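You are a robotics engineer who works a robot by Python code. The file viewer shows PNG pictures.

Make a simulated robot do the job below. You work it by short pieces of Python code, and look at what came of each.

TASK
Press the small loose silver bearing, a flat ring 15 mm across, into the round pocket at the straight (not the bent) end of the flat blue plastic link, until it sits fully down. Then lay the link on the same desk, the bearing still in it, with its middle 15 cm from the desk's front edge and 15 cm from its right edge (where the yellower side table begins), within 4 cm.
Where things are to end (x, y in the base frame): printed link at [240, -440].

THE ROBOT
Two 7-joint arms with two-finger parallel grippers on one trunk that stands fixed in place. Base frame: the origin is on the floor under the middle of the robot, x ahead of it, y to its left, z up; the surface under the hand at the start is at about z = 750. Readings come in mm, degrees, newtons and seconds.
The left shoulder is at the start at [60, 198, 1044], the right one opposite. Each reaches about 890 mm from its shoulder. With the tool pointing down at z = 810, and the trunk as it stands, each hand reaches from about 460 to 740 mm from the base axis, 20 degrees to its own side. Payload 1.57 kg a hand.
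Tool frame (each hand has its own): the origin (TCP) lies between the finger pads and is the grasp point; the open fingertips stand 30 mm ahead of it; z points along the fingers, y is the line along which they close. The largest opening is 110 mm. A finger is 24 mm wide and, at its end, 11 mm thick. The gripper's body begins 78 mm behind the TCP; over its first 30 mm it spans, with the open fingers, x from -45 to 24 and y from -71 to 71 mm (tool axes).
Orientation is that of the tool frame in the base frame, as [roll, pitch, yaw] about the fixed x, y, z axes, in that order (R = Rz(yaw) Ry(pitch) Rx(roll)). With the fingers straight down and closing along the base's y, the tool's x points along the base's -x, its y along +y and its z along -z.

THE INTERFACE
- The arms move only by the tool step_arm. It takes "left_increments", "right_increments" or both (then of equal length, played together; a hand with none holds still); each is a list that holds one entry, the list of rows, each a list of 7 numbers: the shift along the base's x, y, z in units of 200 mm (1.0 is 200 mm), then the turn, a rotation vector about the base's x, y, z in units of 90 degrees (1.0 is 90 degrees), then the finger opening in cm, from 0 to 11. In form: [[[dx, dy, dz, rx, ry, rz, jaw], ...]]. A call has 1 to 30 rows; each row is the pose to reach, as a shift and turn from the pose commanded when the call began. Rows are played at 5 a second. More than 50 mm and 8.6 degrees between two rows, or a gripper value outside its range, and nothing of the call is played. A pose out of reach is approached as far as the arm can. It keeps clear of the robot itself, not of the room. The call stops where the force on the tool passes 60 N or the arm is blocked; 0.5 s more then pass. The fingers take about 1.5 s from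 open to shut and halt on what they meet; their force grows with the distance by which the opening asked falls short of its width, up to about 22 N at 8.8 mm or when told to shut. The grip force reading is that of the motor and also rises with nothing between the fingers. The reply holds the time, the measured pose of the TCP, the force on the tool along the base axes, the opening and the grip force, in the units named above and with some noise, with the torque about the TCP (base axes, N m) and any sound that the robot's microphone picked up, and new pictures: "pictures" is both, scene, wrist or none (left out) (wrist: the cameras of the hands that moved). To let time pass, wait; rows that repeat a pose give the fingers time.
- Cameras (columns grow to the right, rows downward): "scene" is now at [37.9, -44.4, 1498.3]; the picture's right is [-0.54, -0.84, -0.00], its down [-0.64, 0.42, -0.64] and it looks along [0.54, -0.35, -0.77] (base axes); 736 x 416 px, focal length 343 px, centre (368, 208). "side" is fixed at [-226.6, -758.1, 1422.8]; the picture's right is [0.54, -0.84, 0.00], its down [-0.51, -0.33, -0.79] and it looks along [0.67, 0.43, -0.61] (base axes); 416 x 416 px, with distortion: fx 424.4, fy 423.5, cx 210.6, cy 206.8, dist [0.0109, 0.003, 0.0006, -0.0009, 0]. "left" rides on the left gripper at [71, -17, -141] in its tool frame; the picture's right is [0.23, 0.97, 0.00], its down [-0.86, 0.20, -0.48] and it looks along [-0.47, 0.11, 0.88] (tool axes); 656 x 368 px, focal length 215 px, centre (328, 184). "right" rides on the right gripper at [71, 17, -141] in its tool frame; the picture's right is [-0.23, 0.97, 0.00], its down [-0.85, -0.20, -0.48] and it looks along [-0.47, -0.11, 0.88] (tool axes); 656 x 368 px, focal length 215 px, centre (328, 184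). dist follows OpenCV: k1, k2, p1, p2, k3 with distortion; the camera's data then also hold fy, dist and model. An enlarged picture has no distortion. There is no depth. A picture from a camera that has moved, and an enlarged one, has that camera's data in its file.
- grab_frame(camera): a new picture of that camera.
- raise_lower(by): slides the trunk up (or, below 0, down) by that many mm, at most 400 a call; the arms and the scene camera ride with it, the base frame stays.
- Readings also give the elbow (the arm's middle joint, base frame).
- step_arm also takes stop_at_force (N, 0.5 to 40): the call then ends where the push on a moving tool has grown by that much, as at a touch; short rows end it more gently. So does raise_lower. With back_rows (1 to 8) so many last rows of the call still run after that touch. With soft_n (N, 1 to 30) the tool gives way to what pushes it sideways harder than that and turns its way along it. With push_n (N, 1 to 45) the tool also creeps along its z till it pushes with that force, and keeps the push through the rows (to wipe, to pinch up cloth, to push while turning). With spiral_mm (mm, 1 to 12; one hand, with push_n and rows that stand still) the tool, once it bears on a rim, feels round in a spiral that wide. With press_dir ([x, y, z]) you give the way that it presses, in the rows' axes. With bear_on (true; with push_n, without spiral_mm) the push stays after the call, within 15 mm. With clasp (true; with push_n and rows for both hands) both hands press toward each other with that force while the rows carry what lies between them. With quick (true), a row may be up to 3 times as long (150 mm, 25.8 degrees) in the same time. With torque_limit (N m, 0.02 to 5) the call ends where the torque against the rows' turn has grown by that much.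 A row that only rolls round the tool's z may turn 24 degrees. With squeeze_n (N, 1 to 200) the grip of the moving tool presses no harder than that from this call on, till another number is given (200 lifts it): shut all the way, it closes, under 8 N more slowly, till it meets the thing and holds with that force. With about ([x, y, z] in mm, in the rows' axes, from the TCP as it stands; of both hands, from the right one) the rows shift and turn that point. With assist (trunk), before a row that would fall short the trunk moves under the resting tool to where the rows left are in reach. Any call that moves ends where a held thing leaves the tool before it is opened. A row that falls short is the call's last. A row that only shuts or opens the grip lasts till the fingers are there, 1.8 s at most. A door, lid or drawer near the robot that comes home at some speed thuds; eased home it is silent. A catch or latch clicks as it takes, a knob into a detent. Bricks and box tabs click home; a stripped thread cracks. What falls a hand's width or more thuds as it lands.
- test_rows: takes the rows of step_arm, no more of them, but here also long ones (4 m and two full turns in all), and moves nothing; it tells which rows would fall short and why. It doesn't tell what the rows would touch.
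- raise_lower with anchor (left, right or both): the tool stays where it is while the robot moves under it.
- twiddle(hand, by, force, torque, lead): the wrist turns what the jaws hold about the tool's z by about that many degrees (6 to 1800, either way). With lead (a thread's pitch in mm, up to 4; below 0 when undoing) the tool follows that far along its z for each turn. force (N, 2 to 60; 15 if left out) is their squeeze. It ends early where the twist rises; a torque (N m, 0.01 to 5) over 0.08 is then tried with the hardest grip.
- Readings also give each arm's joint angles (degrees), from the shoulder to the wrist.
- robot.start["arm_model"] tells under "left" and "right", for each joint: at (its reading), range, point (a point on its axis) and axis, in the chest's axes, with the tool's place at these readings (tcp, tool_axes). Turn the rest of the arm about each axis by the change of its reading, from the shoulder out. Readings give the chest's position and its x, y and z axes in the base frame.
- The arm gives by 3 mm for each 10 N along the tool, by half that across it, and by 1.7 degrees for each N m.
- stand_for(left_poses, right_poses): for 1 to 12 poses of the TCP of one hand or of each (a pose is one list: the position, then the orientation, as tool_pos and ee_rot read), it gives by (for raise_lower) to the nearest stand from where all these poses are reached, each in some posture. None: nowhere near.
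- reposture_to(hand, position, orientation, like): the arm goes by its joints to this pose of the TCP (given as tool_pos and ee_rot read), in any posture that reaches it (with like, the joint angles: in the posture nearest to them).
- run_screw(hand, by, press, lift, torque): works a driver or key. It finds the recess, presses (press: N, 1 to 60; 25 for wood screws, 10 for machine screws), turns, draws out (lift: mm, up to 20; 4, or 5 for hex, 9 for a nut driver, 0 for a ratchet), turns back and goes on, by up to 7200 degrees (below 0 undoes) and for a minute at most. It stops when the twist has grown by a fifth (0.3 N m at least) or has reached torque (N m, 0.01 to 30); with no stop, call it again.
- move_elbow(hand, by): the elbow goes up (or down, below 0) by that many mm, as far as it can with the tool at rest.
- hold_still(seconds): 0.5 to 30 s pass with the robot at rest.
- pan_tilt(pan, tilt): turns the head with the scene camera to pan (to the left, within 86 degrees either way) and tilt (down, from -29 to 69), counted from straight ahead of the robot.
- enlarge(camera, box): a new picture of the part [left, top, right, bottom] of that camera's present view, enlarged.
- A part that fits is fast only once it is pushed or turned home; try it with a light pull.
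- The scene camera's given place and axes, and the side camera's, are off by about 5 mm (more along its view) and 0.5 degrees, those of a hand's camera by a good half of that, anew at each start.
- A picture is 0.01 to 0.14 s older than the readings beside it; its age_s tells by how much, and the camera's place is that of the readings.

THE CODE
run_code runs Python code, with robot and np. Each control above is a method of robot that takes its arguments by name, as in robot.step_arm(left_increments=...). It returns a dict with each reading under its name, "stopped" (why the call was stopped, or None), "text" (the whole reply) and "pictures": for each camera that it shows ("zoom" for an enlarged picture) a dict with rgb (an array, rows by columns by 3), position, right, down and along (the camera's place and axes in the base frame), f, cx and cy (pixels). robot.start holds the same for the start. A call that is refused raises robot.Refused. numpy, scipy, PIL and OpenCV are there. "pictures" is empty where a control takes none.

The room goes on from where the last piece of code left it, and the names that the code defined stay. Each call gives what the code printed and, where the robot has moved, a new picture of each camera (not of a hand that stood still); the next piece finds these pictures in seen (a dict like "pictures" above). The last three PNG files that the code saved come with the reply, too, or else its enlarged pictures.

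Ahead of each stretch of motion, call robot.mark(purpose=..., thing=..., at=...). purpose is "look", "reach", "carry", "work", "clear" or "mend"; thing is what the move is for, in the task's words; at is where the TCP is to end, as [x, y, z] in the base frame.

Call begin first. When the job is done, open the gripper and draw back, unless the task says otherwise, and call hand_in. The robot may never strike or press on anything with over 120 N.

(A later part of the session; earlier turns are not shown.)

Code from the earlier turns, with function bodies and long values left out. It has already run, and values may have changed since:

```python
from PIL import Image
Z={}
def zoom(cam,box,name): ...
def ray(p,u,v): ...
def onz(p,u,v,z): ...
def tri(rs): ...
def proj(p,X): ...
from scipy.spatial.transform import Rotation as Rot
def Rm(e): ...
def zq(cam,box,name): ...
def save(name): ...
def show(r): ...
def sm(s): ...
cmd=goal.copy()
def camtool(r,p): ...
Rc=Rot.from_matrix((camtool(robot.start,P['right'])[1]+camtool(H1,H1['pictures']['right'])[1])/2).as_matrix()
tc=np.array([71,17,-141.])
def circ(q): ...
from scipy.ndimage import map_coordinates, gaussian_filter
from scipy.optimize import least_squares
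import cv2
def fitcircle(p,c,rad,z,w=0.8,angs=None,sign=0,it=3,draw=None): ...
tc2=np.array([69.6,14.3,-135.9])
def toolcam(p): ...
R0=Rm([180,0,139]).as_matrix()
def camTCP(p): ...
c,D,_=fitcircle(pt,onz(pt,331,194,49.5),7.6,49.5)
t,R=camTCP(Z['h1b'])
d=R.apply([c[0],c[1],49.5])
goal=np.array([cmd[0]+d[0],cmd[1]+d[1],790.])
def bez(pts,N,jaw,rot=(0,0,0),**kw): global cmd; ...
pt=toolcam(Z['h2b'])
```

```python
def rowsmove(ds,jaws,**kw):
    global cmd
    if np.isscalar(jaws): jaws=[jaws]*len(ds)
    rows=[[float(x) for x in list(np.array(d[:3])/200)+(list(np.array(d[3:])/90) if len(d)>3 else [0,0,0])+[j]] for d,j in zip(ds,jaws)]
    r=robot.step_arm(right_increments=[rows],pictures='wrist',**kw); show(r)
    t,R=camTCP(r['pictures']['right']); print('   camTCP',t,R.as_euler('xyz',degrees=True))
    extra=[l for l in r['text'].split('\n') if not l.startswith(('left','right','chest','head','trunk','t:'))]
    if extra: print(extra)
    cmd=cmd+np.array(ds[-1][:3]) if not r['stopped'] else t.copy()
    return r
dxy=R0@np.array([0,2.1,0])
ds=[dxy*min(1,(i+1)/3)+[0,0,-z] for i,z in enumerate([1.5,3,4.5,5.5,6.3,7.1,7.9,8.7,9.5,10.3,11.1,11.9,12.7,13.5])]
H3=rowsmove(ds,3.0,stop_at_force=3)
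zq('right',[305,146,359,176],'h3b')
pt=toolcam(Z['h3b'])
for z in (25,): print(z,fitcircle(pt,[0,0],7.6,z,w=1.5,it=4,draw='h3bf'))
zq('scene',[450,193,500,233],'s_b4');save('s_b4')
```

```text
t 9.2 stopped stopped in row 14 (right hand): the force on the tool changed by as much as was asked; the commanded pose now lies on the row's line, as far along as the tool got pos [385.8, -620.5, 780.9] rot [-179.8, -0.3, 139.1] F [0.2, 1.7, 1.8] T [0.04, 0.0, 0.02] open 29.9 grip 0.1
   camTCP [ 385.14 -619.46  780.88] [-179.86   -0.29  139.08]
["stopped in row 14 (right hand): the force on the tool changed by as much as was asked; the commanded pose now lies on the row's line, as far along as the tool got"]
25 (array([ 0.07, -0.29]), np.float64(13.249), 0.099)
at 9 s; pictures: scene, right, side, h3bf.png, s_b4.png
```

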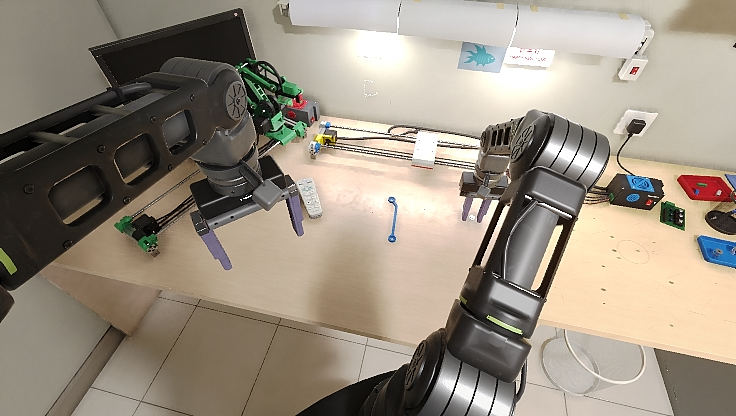

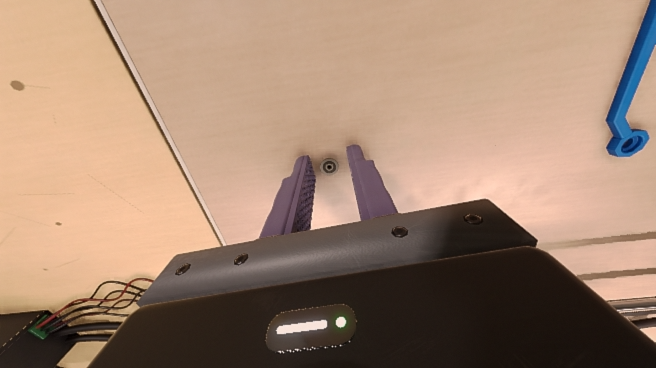

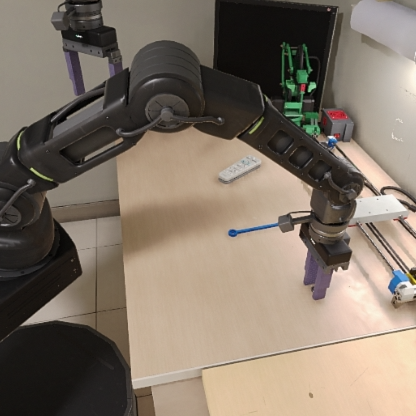

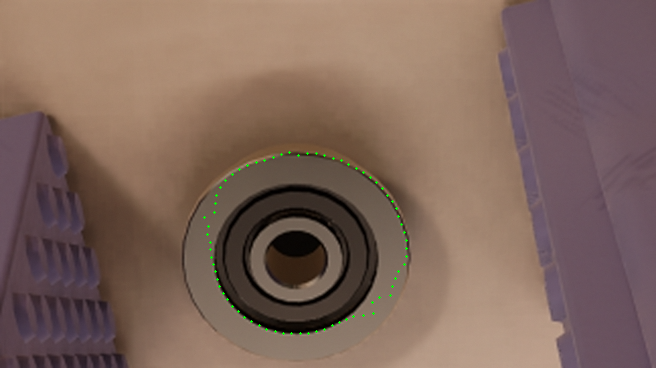

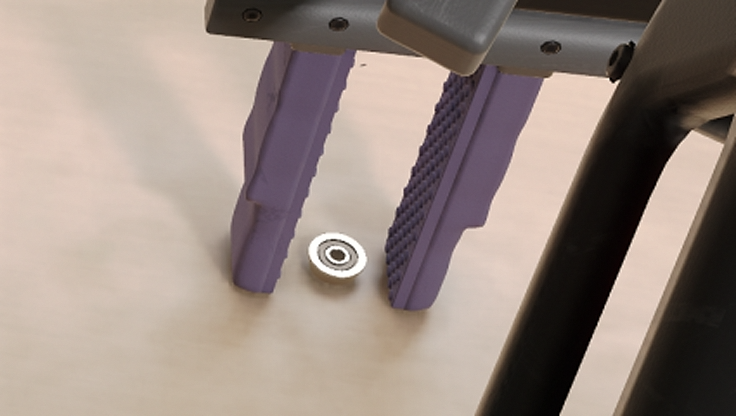

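```python
pt=toolcam(Z['h3b'])
print(fitcircle(pt,onz(pt,297,259,25),7.65,25,w=0.4),fitcircle(pt,onz(pt,297,259,25),5.4,25,w=0.5,sign=1))
pt=toolcam(Z['h2b']);print(fitcircle(pt,onz(pt,338,192,34.57),5.4,34.57,w=0.5,sign=1))
def overlay(p,circles,name,k=3,box=None):
    im=cv2.resize(p['rgb'],None,fx=k,fy=k,interpolation=cv2.INTER_CUBIC)
    for c,rad,z,col in circles:
        a=np.radians(np.arange(0,360,6))
        for u,v in proj(p,np.c_[c[0]+rad*np.cos(a),c[1]+rad*np.sin(a),np.full(len(a),z)])*k-0.5: cv2.circle(im,(int(round(u)),int(round(v))),1,col,-1)
    if box: im=im[box[1]*k:box[3]*k,box[0]*k:box[2]*k]
    Image.fromarray(im).save(name+'.png')
c=[385.83,-617.27]
overlay(Z['d_b2'],[(c,7.55,755,(0,255,0)),(c,6.55,750,(255,0,0))],'o1',k=6,box=(150,145,280,265))
c=onz(Z['d_s'],203,193,757)
print(fitcircle(Z['d_s'],c,7.2,757,w=1))
overlay(Z['d_s'],[(c,7.3,757,(0,255,0)),(c,6.5,753,(255,0,0))],'o2',k=5,box=(125,135,300,280))
print([onz(Z['d_s'],u,v,757) for u,v in [(157,225),(201,236),(247,226)]],[onz(Z['d_s'],u,v,750) for u,v in [(156,253),(200,263),(245,254)]])
c=onz(Z['r_s'],333,188,757)
overlay(Z['r_s'],[(c,7.3,757,(0,255,0)),(c,6.5,753,(255,0,0))],'o3',k=5,box=(250,105,420,270))
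```

```text
(array([-0.8 , -1.07]), np.float64(15.375), 0.033) (array([-0.84, -1.08]), np.float64(11.035), 0.021)
(array([-0.73,  2.01]), np.float64(11.002), 0.011)
(array([ 446.21, -386.12]), np.float64(13.816), 0.082)
[array([ 434.79, -383.16,  757.  ]), array([ 436.43, -390.94,  757.  ]), array([ 442.94, -396.24,  757.  ])] [array([ 435.38, -382.82,  750.  ]), array([ 437.27, -390.5 ,  750.  ]), array([ 443.48, -395.82,  750.  ])]
at 9 s; pictures: o1.png, o2.png, o3.png
```

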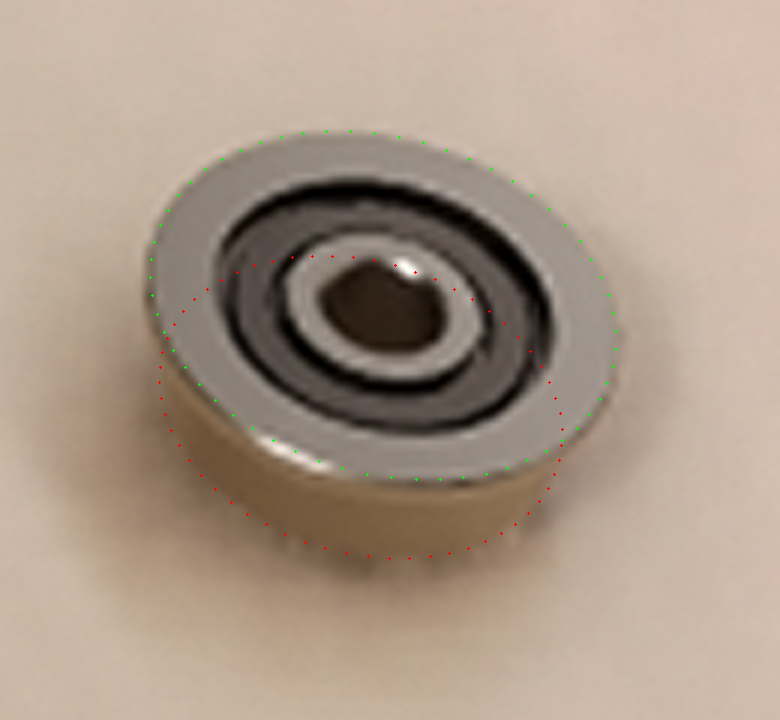

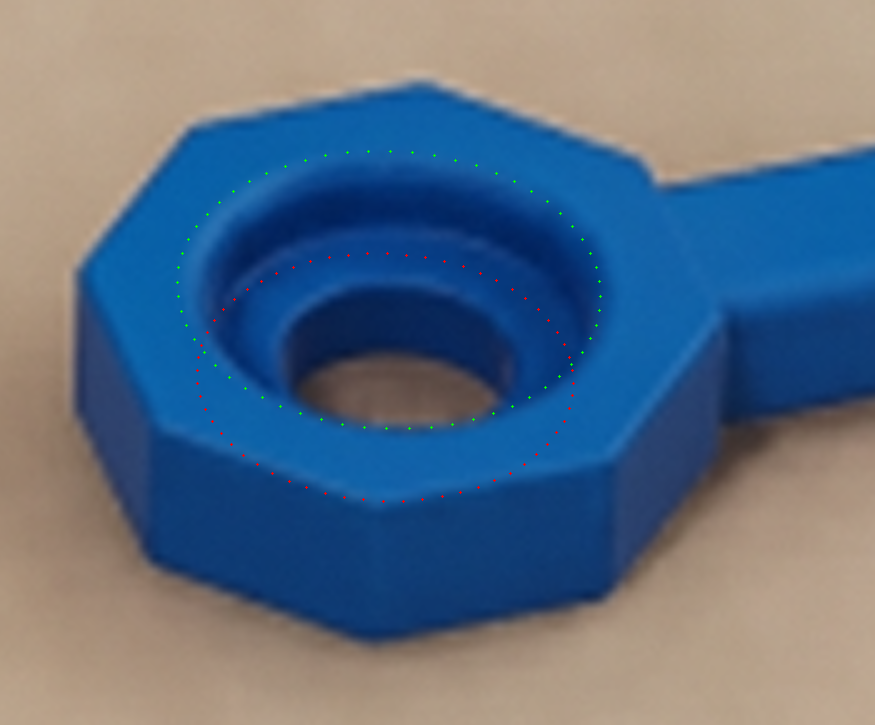

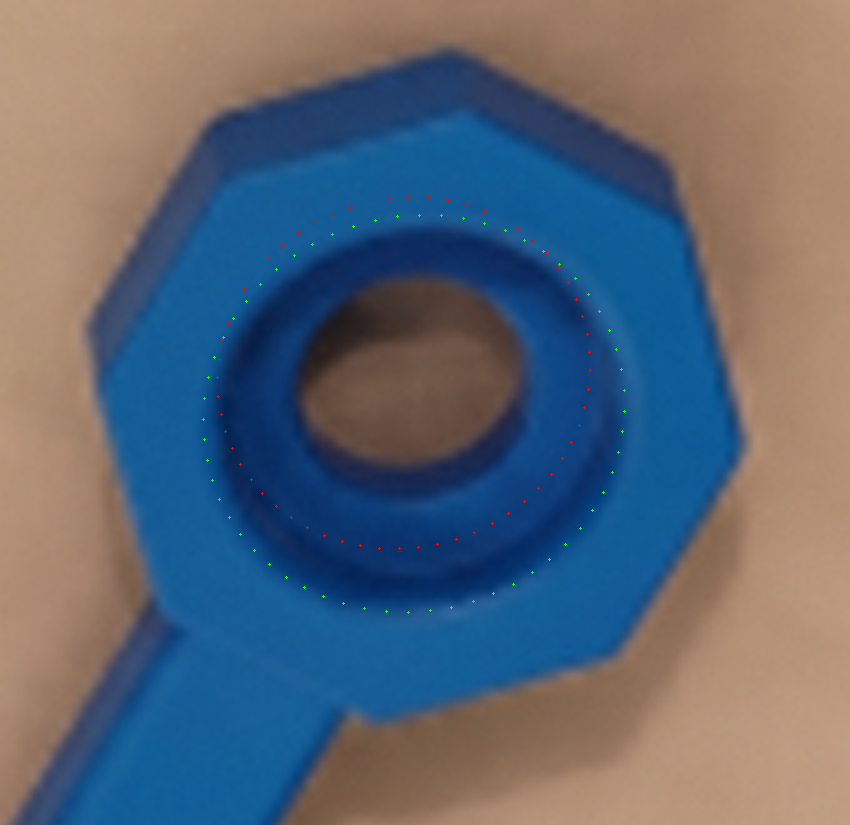

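```python
d=R0@np.array([-0.5,-0.8,0])+[0,0,2.4]
H4=rowsmove([d*0.6,d,d],[2.6,2.1,2.1])
zq('right',[302,151,356,181],'h4b')
pt=toolcam(Z['h4b'])
z=25+camTCP(Z['h4b'])[0][2]-780.88
c,D,e=fitcircle(pt,[-0.3,-0.3],5.4,z,w=1.0,sign=1,draw='h4bf');print(z,c,D,e)
zq('scene',[450,193,500,233],'s_b5');save('s_b5')
```

```text
t 9.9 stopped None pos [385.4, -621.8, 784.5] rot [179.9, 0.0, 139.1] F [0.5, 0.5, 0.0] T [0.01, 0.01, -0.01] open 20.7 grip 0.1
   camTCP [ 384.03 -621.67  782.57] [-179.83    0.01  138.96]
26.68525700756993 [ 0.11 -0.14] 10.929 0.014
at 10 s; pictures: scene, right, side, h4bf.png, s_b5.png
```

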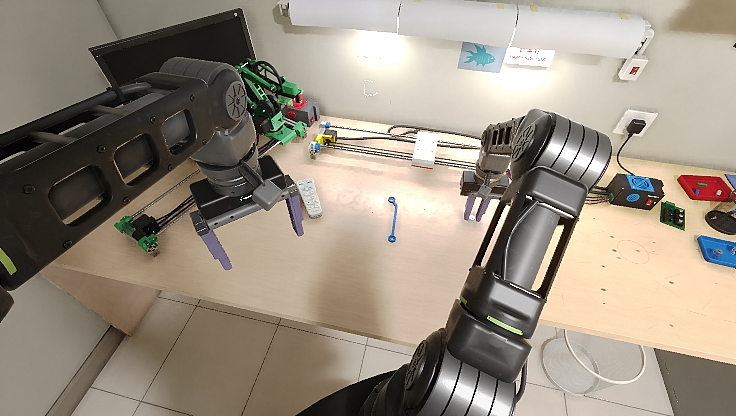

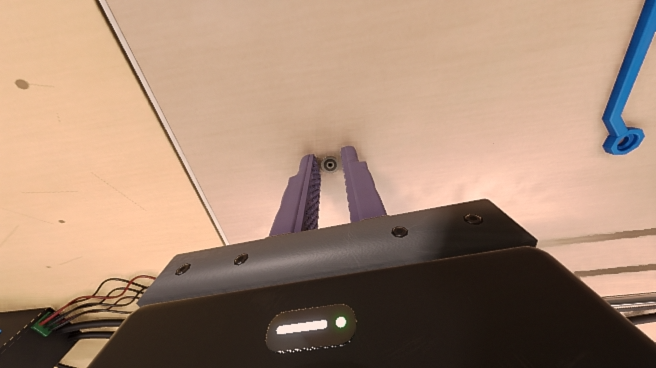

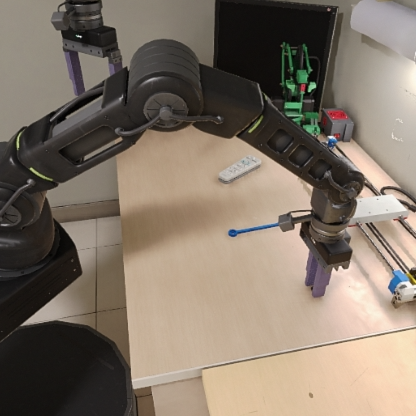

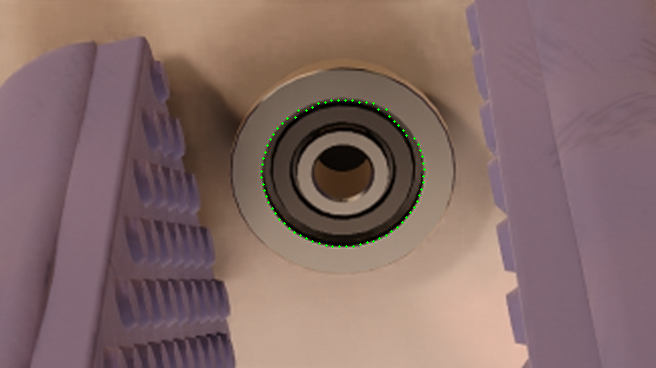

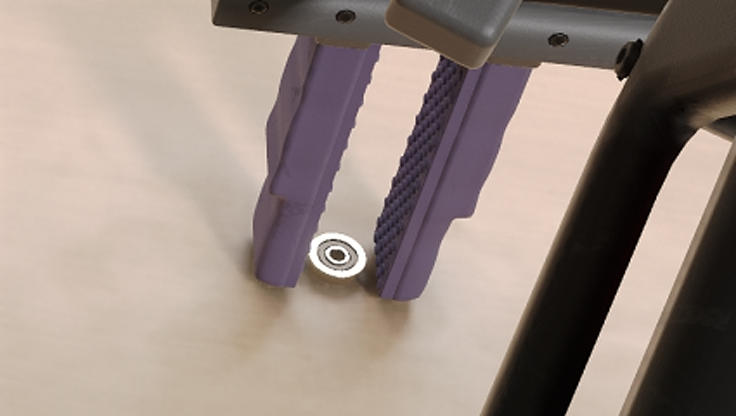

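```python
def planeimg(pt,z,xs,ys,T=None):
    X,Y=np.meshgrid(xs,ys,indexing='ij');Pp=np.c_[X.ravel(),Y.ravel(),np.full(X.size,z)]
    return Pp
A=toolcam(H3['pictures']['right']);B=toolcam(H4['pictures']['right'])
ga=gaussian_filter(A['rgb'].astype(float)[...,0],1.5);gb=gaussian_filter(B['rgb'].astype(float)[...,0],1.5)
ga=ga/gaussian_filter(ga,10);gb=gb/gaussian_filter(gb,10)
px=[(u,v) for u in list(range(6,200))+list(range(560,645)) for v in range(12,235 if u<200 else 175)]
px=np.array(px);d=A['along']+np.outer((px[:,0]+.5-A['cx'])/A['f'],A['right'])+np.outer((px[:,1]+.5-A['cy'])/A['f'],A['down'])
zz=np.where(px[:,0]>500,25,30)
X=tc2+d*((zz-tc2[2])/d[:,2])[:,None];va=ga[px[:,1],px[:,0]]
def res(x):
    Y=Rot.from_rotvec(np.radians(x[3:])).apply(X-[0,0,30])+[0,0,30]+x[:3];uv=proj(B,Y)-.5
    return map_coordinates(gb,[uv[:,1],uv[:,0]],order=1,mode='nearest')-va
s=least_squares(res,[0.8,1,2.3,0.01,0.01,0.01],diff_step=None,x_scale=[1,1,1,.3,.3,.3]);print(s.x,np.std(s.fun))
```

```text
[0.35 0.84 3.02 0.09 0.21 0.04] 0.009854964327249712
at 10 s; pictures: none, as the robot has not moved
```

```python
d=np.array([0,0,-0.7])
H5=rowsmove([d,d,d,d],[2.1,0,0,0],squeeze_n=11)
zq('right',[302,151,356,181],'h5b')
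pt=toolcam(Z['h5b'])
c,D,e=fitcircle(pt,[-0.5,-0.1],5.4,27.4,w=1.0,sign=1,draw='h5bf');print(c,D,e)
zq('scene',[450,193,500,233],'s_b6');save('s_b6')
```

```text
t 11.6 stopped None pos [385.7, -620.7, 782.3] rot [-179.9, -0.3, 139.1] F [-0.1, -0.5, 1.4] T [0.02, 0.01, -0.02] open 14.4 grip 10.5
   camTCP [ 385.   -620.17  782.32] [-179.94   -0.32  139.05]
[-0.5   0.03] 11.052 0.023
at 12 s; pictures: scene, right, side, h5bf.png, s_b6.png
```

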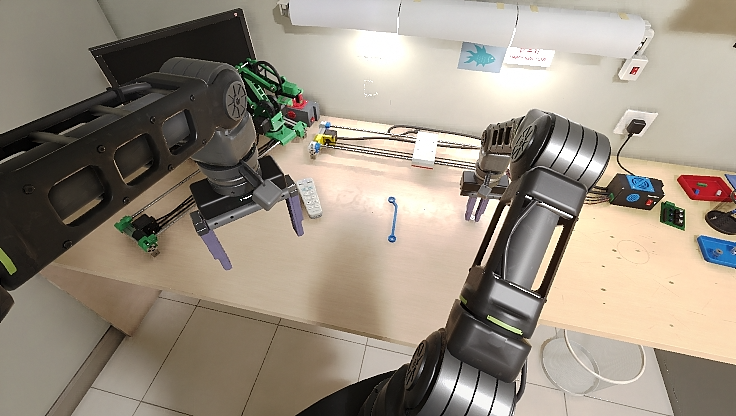

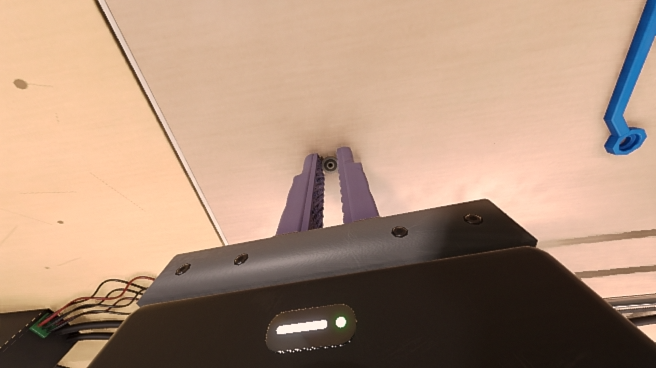

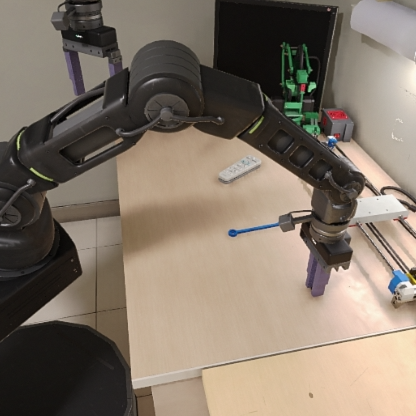

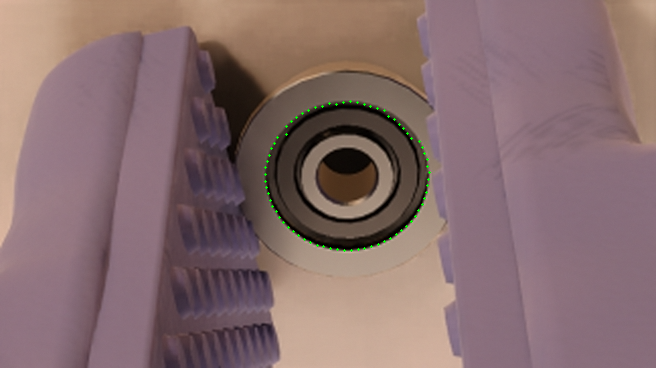

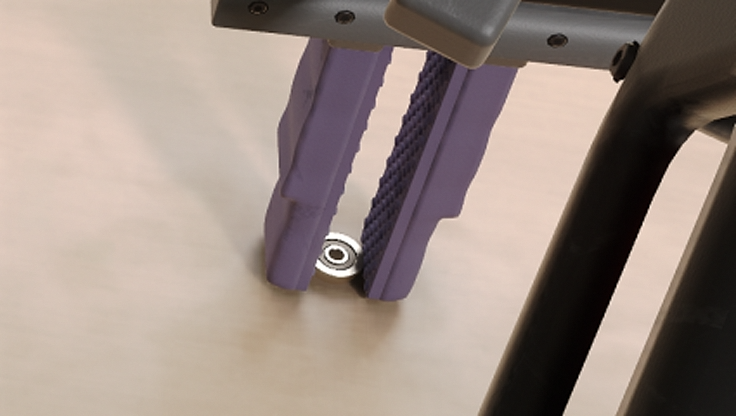

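```python
print(cmd)
goal=np.array([446.3,-388.5,804.])
robot.mark(purpose='carry',thing='small silver bearing',at=[446.3,-388.5,788])
H6=bez([cmd+[0,0,55],goal+[0,0,35],goal],14,0)
zq('right',[290,135,372,181],'h6');save('h6')
zq('side',[212,205,257,250],'d6');save('d6')
zq('left',[145,78,195,128],'l6');save('l6')
```

```text
[ 384.99 -620.39  782.58]
t 14.7 stopped None pos [447.4, -387.4, 802.9] rot [-179.9, -0.3, 139.1] F [-0.3, 0.5, -1.0] T [-0.03, 0.0, 0.01] open 14.4 grip 11.0
   camTCP [ 446.72 -388.88  803.31] [-179.98   -0.17  139.11]
at 15 s; pictures: scene, right, side, h6.png, d6.png, l6.png
```

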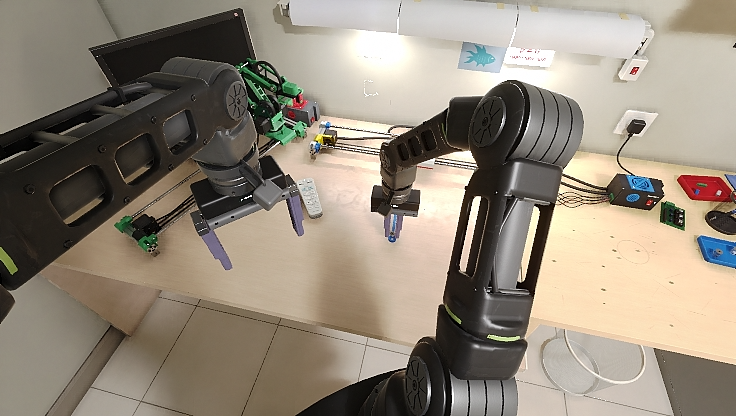

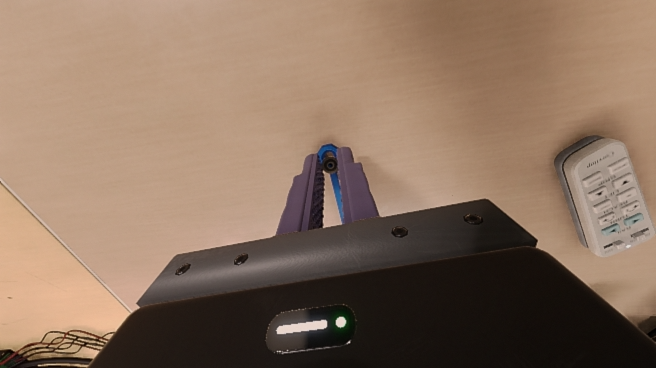

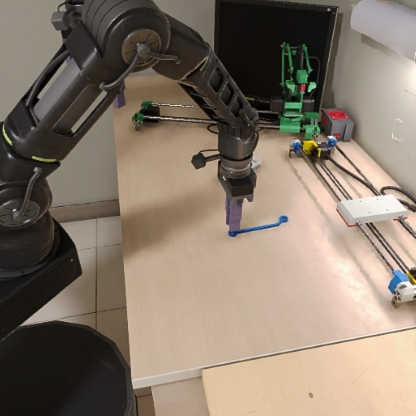

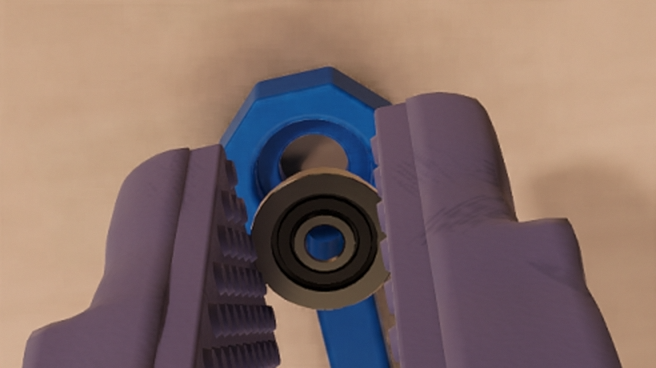

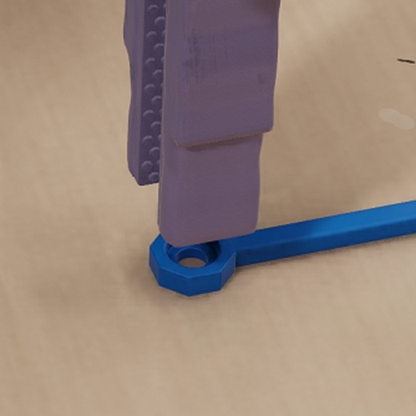

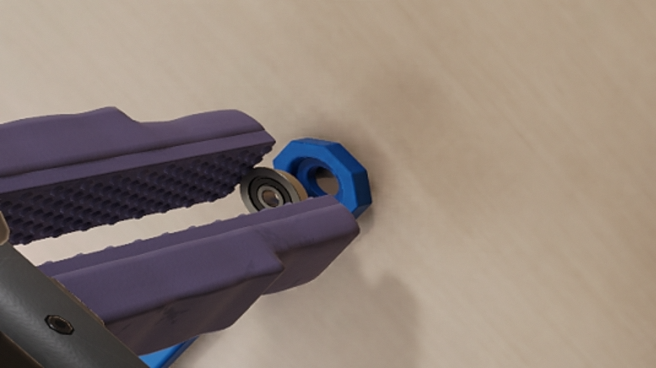

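```python
zq('scene',[378,222,406,250],'s6z')
zq('left',[152,91,184,115],'l6z')
zq('right',[300,141,360,175],'h6z')
def big(n,box,k=4):
    im=Image.fromarray(Z[n]['rgb']).crop(box);im=im.resize((im.width*k,im.height*k),Image.BICUBIC)
    a=(np.clip(np.array(im)/255,0,1)**0.7*255).astype(np.uint8);Image.fromarray(a).save(n+'_big.png')
big('s6z',(240,60,500,340),3);big('l6z',(190,80,460,290),3);big('h6z',(180,10,450,360),3)
```

```text
at 15 s; pictures: s6z_big.png, l6z_big.png, h6z_big.png
```

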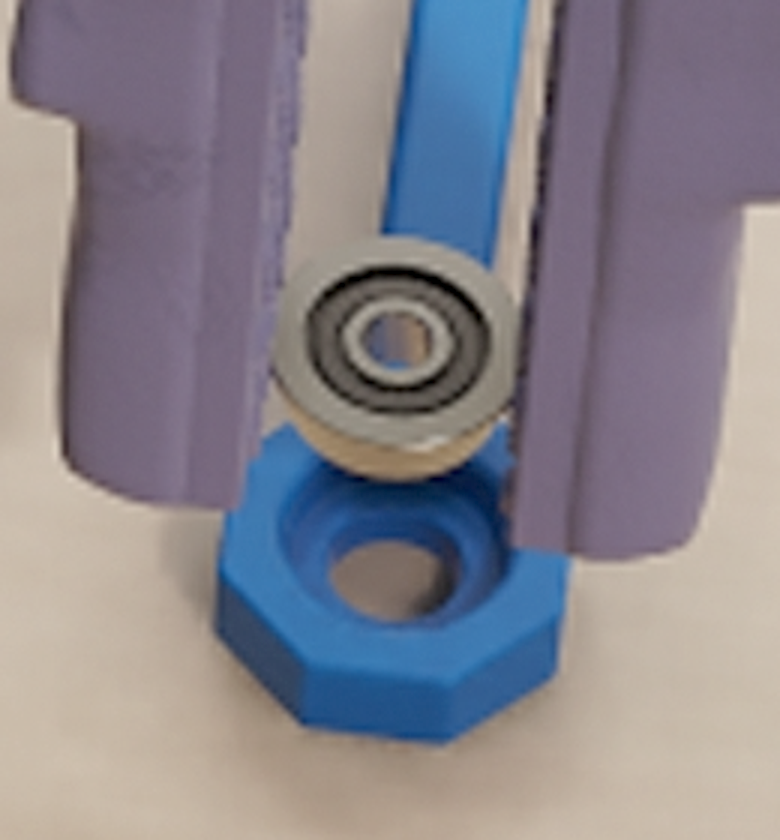

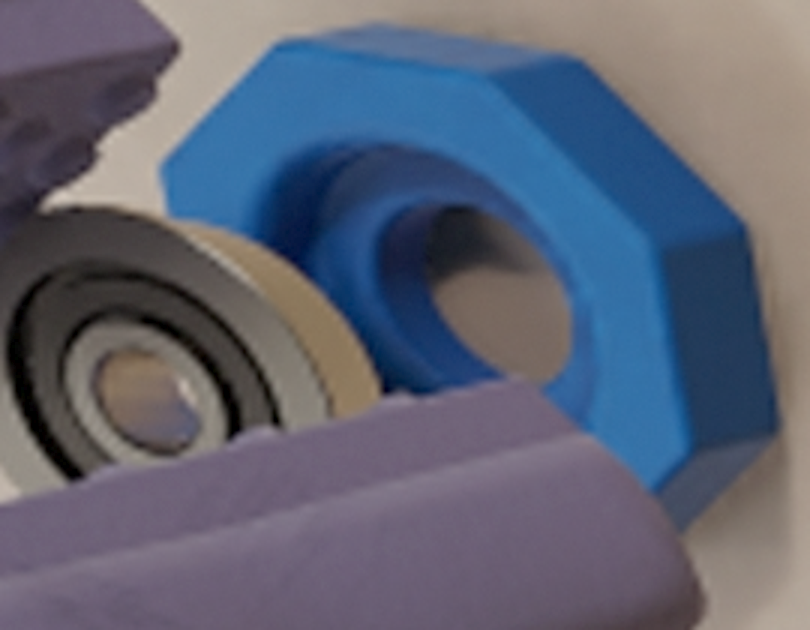

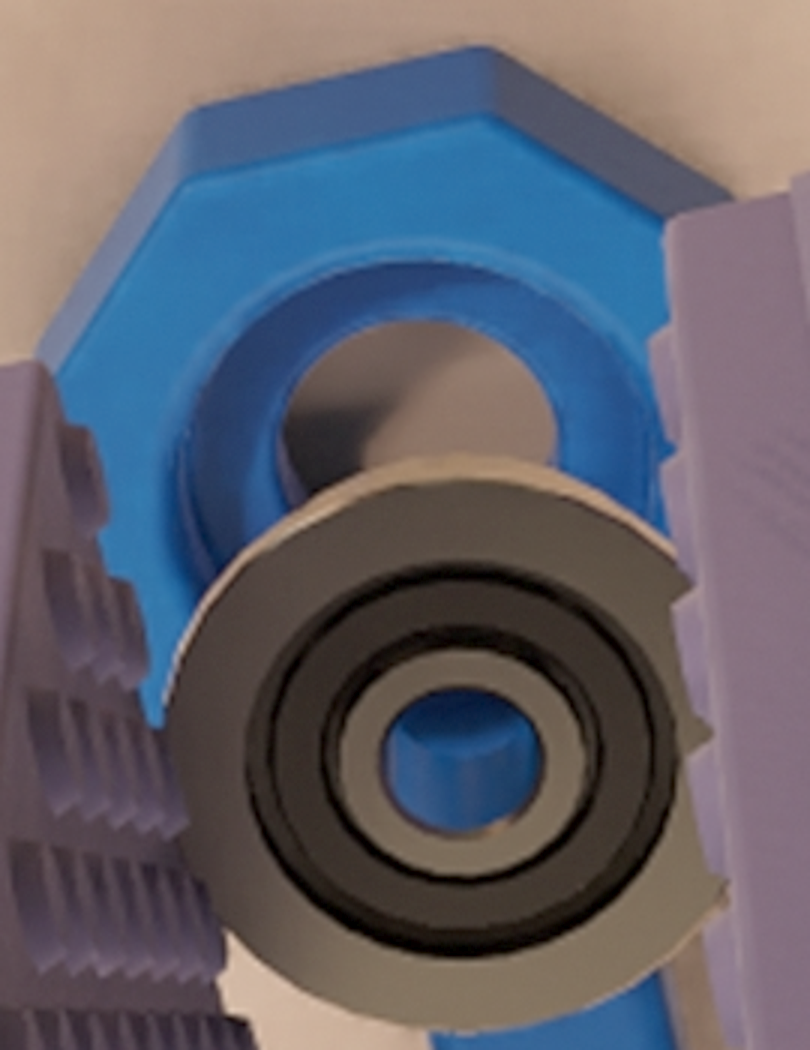

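```python
def corr(p):
    t,R=camTCP(p);q=dict(p);q['position']=t+R.apply(tc2);return q
def ub(o,pts,k=3): return [(o[0]+u/k,o[1]+v/k) for u,v in pts]
views={'s':(Z['s6z'],ub((240,60),[(218,568),(305,664),(452,683),(565,608)]),ub((240,60),[(398,340)])[0]),
'l':(Z['l6z'],ub((190,80),[(161,172),(283,41),(487,78),(659,249),(692,449)]),ub((190,80),[(147,398)])[0]),
'h':(corr(Z['h6z']),ub((180,10),[(185,179),(490,114)]),ub((180,10),[(462,762)])[0])}
def octc(p,pts,z,Rr=11.45):
    q=np.array([onz(p,u,v,z) for u,v in pts])[:,:2]
    if len(q)>2: c0=circ(q)[0]
    else: c0=q.mean(0)+10.5*np.array([np.cos(np.radians(-41)),np.sin(np.radians(-41))])
    a=np.degrees(np.arctan2(*(q-c0).T[::-1]));a=np.radians(np.round((a+41-22.5)/45)*45-41+22.5)
    s=least_squares(lambda x:(x[:2]+(x[2] if len(q)>2 else Rr)*np.c_[np.cos(a),np.sin(a)]-q).ravel(),[*c0,Rr])
    return s.x,np.abs(s.fun).max()
zb=803.31-27.2
for zl in (756,757,758):
  for k,(p,pts,b) in views.items():
    o,e=octc(p,pts,zl);bb=onz(p,*b,zb)
    print(zl,k,o,round(e,2),bb,'offset base',o[:2]-bb[:2],'tool',R0.T@np.r_[o[:2]-bb[:2],0])
  p=views['h'][0];q=np.array([onz(p,u,v,zl-0.7) for u,v in ub((180,10),[(188,450),(215,365),(290,290),(410,260),(520,285),(600,345),(640,420)])]);print('  rim',circ(q))
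print(fitcircle(toolcam(Z['h6z']),[-0.5,0],5.5,27.4,w=0.6,sign=1))
```

```text
756 s [ 437.84 -378.77   11.15] 0.13 [ 437.86 -377.53  776.11] offset base [-0.01 -1.25] tool [-0.81 -0.95 -0.  ]
756 l [ 446.82 -386.28   11.08] 0.21 [ 447.19 -385.04  776.11] offset base [-0.38 -1.24] tool [-0.53 -1.18 -0.  ]
756 h [ 446.69 -390.21   11.45] 0.11 [ 446.97 -389.05  776.11] offset base [-0.28 -1.16] tool [-0.55 -1.06 -0.  ]
  rim (array([ 446.3 , -390.05]), np.float64(12.98656784106433), np.float64(0.05493900415188037))
757 s [ 437.31 -378.32   11.13] 0.13 [ 437.86 -377.53  776.11] offset base [-0.55 -0.8 ] tool [-0.11 -0.96 -0.  ]
757 l [ 446.52 -385.63   11.06] 0.21 [ 447.19 -385.04  776.11] offset base [-0.67 -0.59] tool [ 0.12 -0.88 -0.  ]
757 h [ 446.5  -389.93   11.45] 0.12 [ 446.97 -389.05  776.11] offset base [-0.47 -0.88] tool [-0.22 -0.97 -0.  ]
  rim (array([ 446.06, -389.74]), np.float64(12.916028085203923), np.float64(0.05464058935993745))
758 s [ 436.77 -377.87   11.12] 0.13 [ 437.86 -377.53  776.11] offset base [-1.09 -0.35] tool [ 0.59 -0.98 -0.  ]
758 l [ 446.23 -384.98   11.03] 0.21 [ 447.19 -385.04  776.11] offset base [-0.96  0.06] tool [ 0.77 -0.58 -0.  ]
758 h [ 446.31 -389.65   11.45] 0.14 [ 446.97 -389.05  776.11] offset base [-0.66 -0.6 ] tool [ 0.1  -0.89 -0.  ]
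  rim (array([ 445.83, -389.42]), np.float64(12.84548832935243), np.float64(0.05434217456798475))
(array([-0.5, -0. ]), np.float64(11.06), 0.011)
at 15 s; pictures: none, as the robot has not moved
```

```python
PK={k:octc(views[k][0],views[k][1],756.6)[0][:2] for k in views}
H7=bez([cmd+[-0.42,-0.97,-12.5]],5,0)
zq('scene',[378,222,406,250],'s7z')
zq('left',[152,91,184,115],'l7z')
zq('right',[300,144,360,178],'h7z')
big('s7z',(240,60,500,340),3);big('l7z',(190,80,460,290),3);big('h7z',(180,10,450,360),3)
```

```text
t 16.0 stopped None pos [445.1, -389.4, 790.2] rot [-179.9, -0.3, 139.1] F [0.3, 0.7, 0.0] T [0.02, 0.02, 0.0] open 14.4 grip 10.4
   camTCP [ 445.55 -390.05  790.32] [-179.92   -0.32  139.14]
at 16 s; pictures: scene, right, side, s7z_big.png, l7z_big.png, h7z_big.png
```

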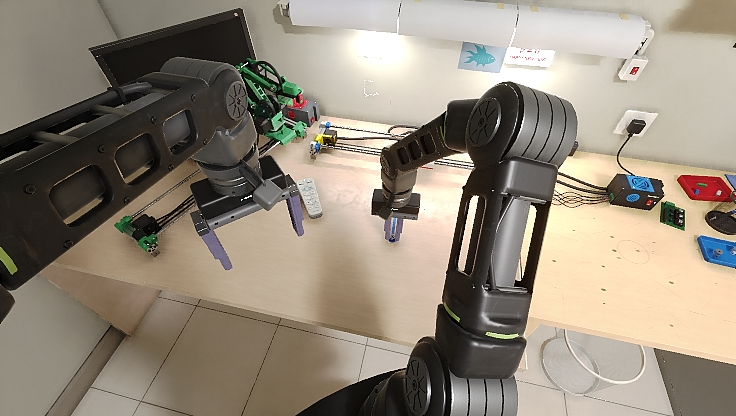

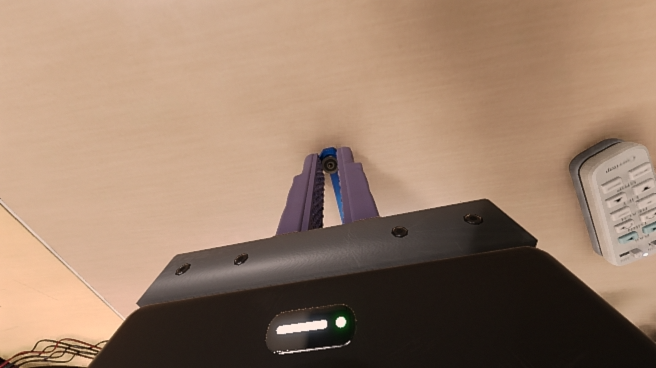

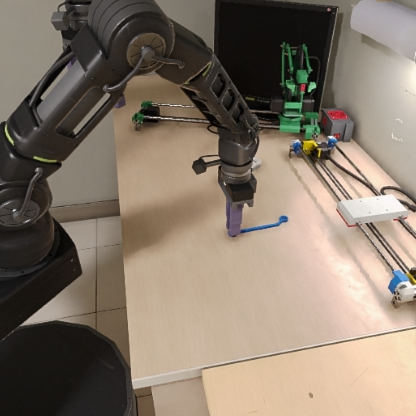

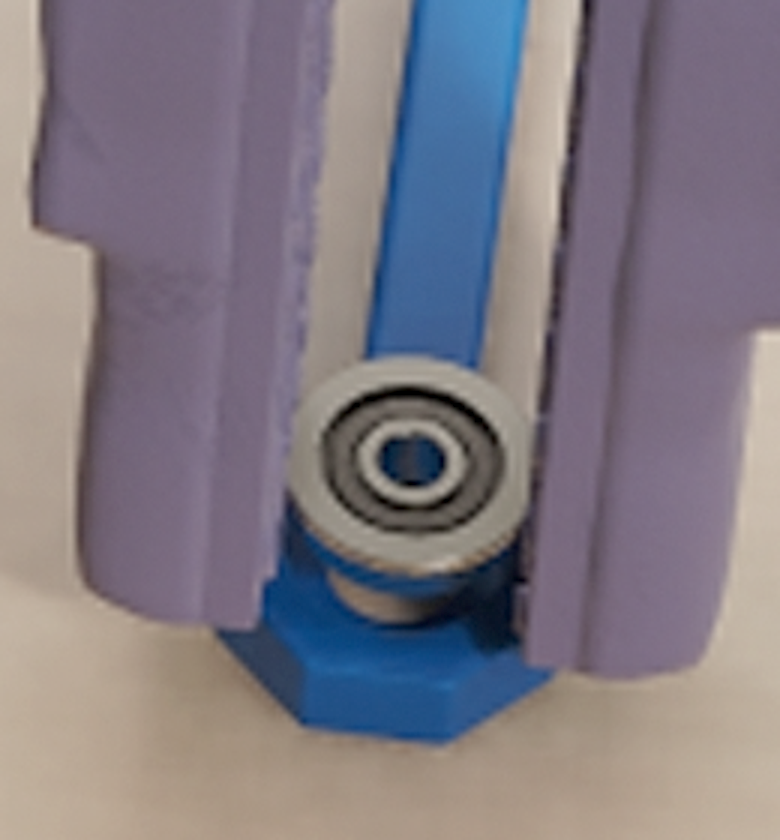

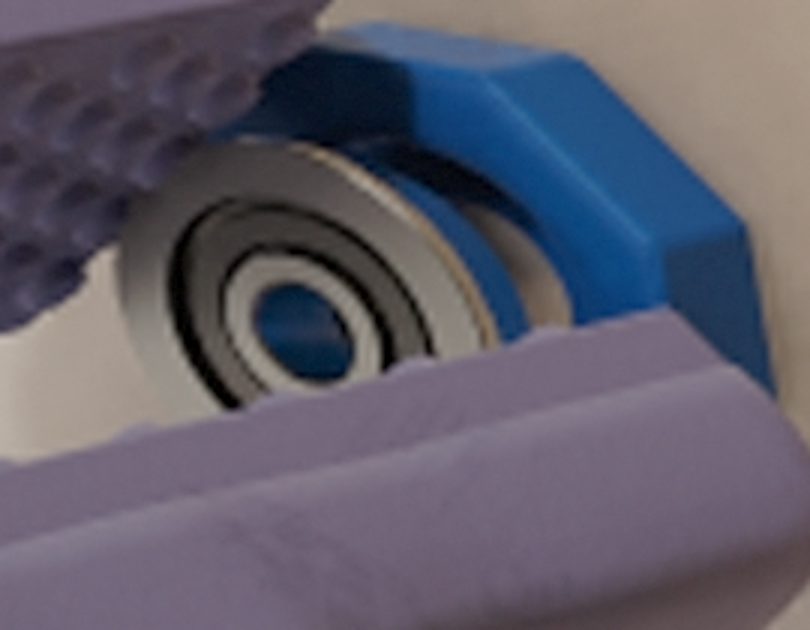

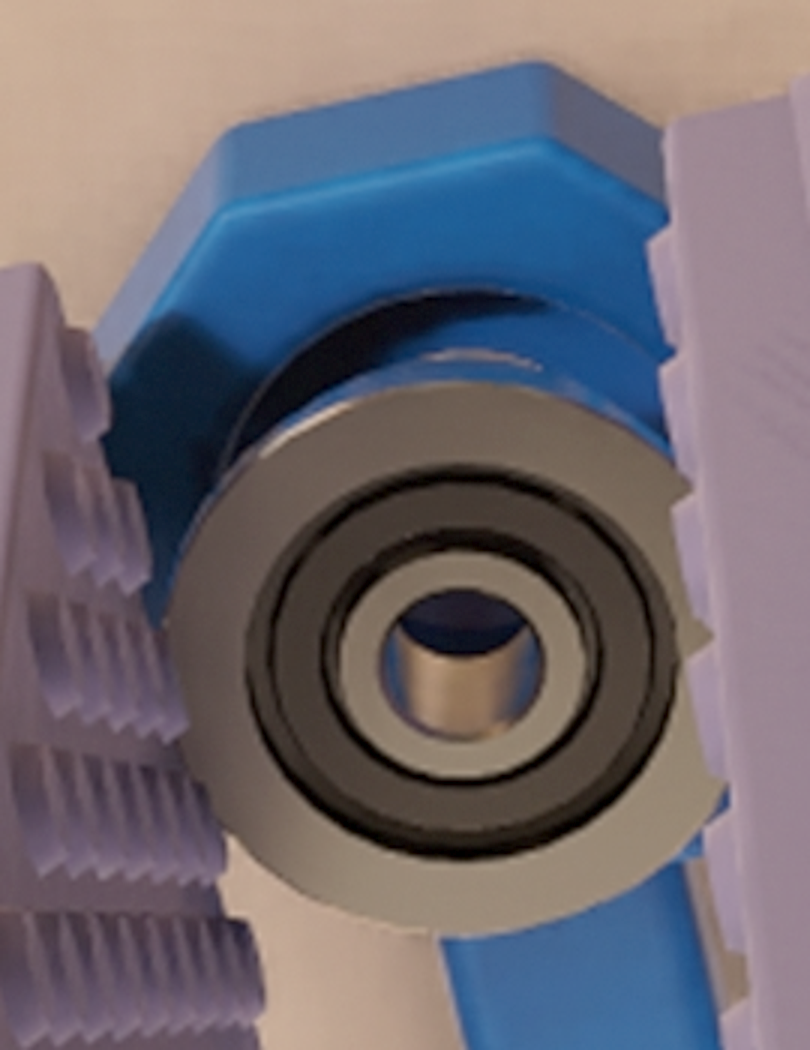

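```python
v7={'s':(Z['s7z'],views['s'][1],ub((240,60),[(413,460)])[0]),
'l':(Z['l7z'],[(u-0.5,v-0.7) for u,v in views['l'][1]],ub((190,80),[(303,331)])[0]),
'h':(corr(Z['h7z']),ub((180,10),[(221,206),(547,135)]),ub((180,10),[(462,664)])[0])}
for h in (6.5,7,7.5,8):
  for k,(p,pts,b) in v7.items():
    zb=790.32-27.2
    o,e=octc(p,pts,zb-h);bb=onz(p,*b,zb)
    print(h,k,'offset base',o[:2]-bb[:2],'tool',R0.T@np.r_[o[:2]-bb[:2],0])
```

```text
6.5 s offset base [-0.02  0.74] tool [0.5  0.55 0.  ]
6.5 l offset base [-0.26  1.08] tool [0.91 0.64 0.  ]
6.5 h offset base [-0.04  0.66] tool [0.46 0.47 0.  ]
7 s offset base [0.25 0.52] tool [0.15 0.55 0.  ]
7 l offset base [-0.12  0.75] tool [0.58 0.49 0.  ]
7 h offset base [0.07 0.52] tool [0.29 0.43 0.  ]
7.5 s offset base [0.52 0.29] tool [-0.2   0.56  0.  ]
7.5 l offset base [0.03 0.43] tool [0.26 0.34 0.  ]
7.5 h offset base [0.17 0.37] tool [0.12 0.39 0.  ]
8 s offset base [0.79 0.07] tool [-0.55  0.57  0.  ]
8 l offset base [0.18 0.1 ] tool [-0.07  0.2   0.  ]
8 h offset base [0.27 0.23] tool [-0.05  0.35  0.  ]
at 16 s; pictures: none, as the robot has not moved
```

```python
ds=[[0.13,0.45,-z] for z in np.arange(0.7,8.5,0.6)]
H8=rowsmove(ds,0,stop_at_force=6)
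def look3(n):
    zq('scene',[378,222,406,250],'s%dz'%n);zq('left',[152,91,184,115],'l%dz'%n);zq('right',[300,144,360,178],'h%dz'%n)
    big('s%dz'%n,(240,60,500,340),3);big('l%dz'%n,(190,80,460,290),3);big('h%dz'%n,(180,10,450,360),3)
look3(8)
print(fitcircle(toolcam(Z['h8z']),[-0.5,0],5.5,27.4,w=0.8,sign=1))
```

```text
t 19.0 stopped stopped in row 13 (right hand): the force on the tool changed by as much as was asked; the commanded pose now lies on the row's line, as far along as the tool got pos [446.5, -389.0, 786.6] rot [-179.9, -0.3, 139.1] F [0.3, 0.3, -0.3] T [0.02, -0.02, 0.01] open 14.1 grip 10.5
   camTCP [ 444.81 -389.55  787.53] [-179.97   -0.23  139.06]
["stopped in row 13 (right hand): the force on the tool changed by as much as was asked; the commanded pose now lies on the row's line, as far along as the tool got"]
(array([-0.49,  0.1 ]), np.float64(11.574), 0.126)
at 19 s; pictures: scene, right, side, s8z_big.png, l8z_big.png, h8z_big.png
```

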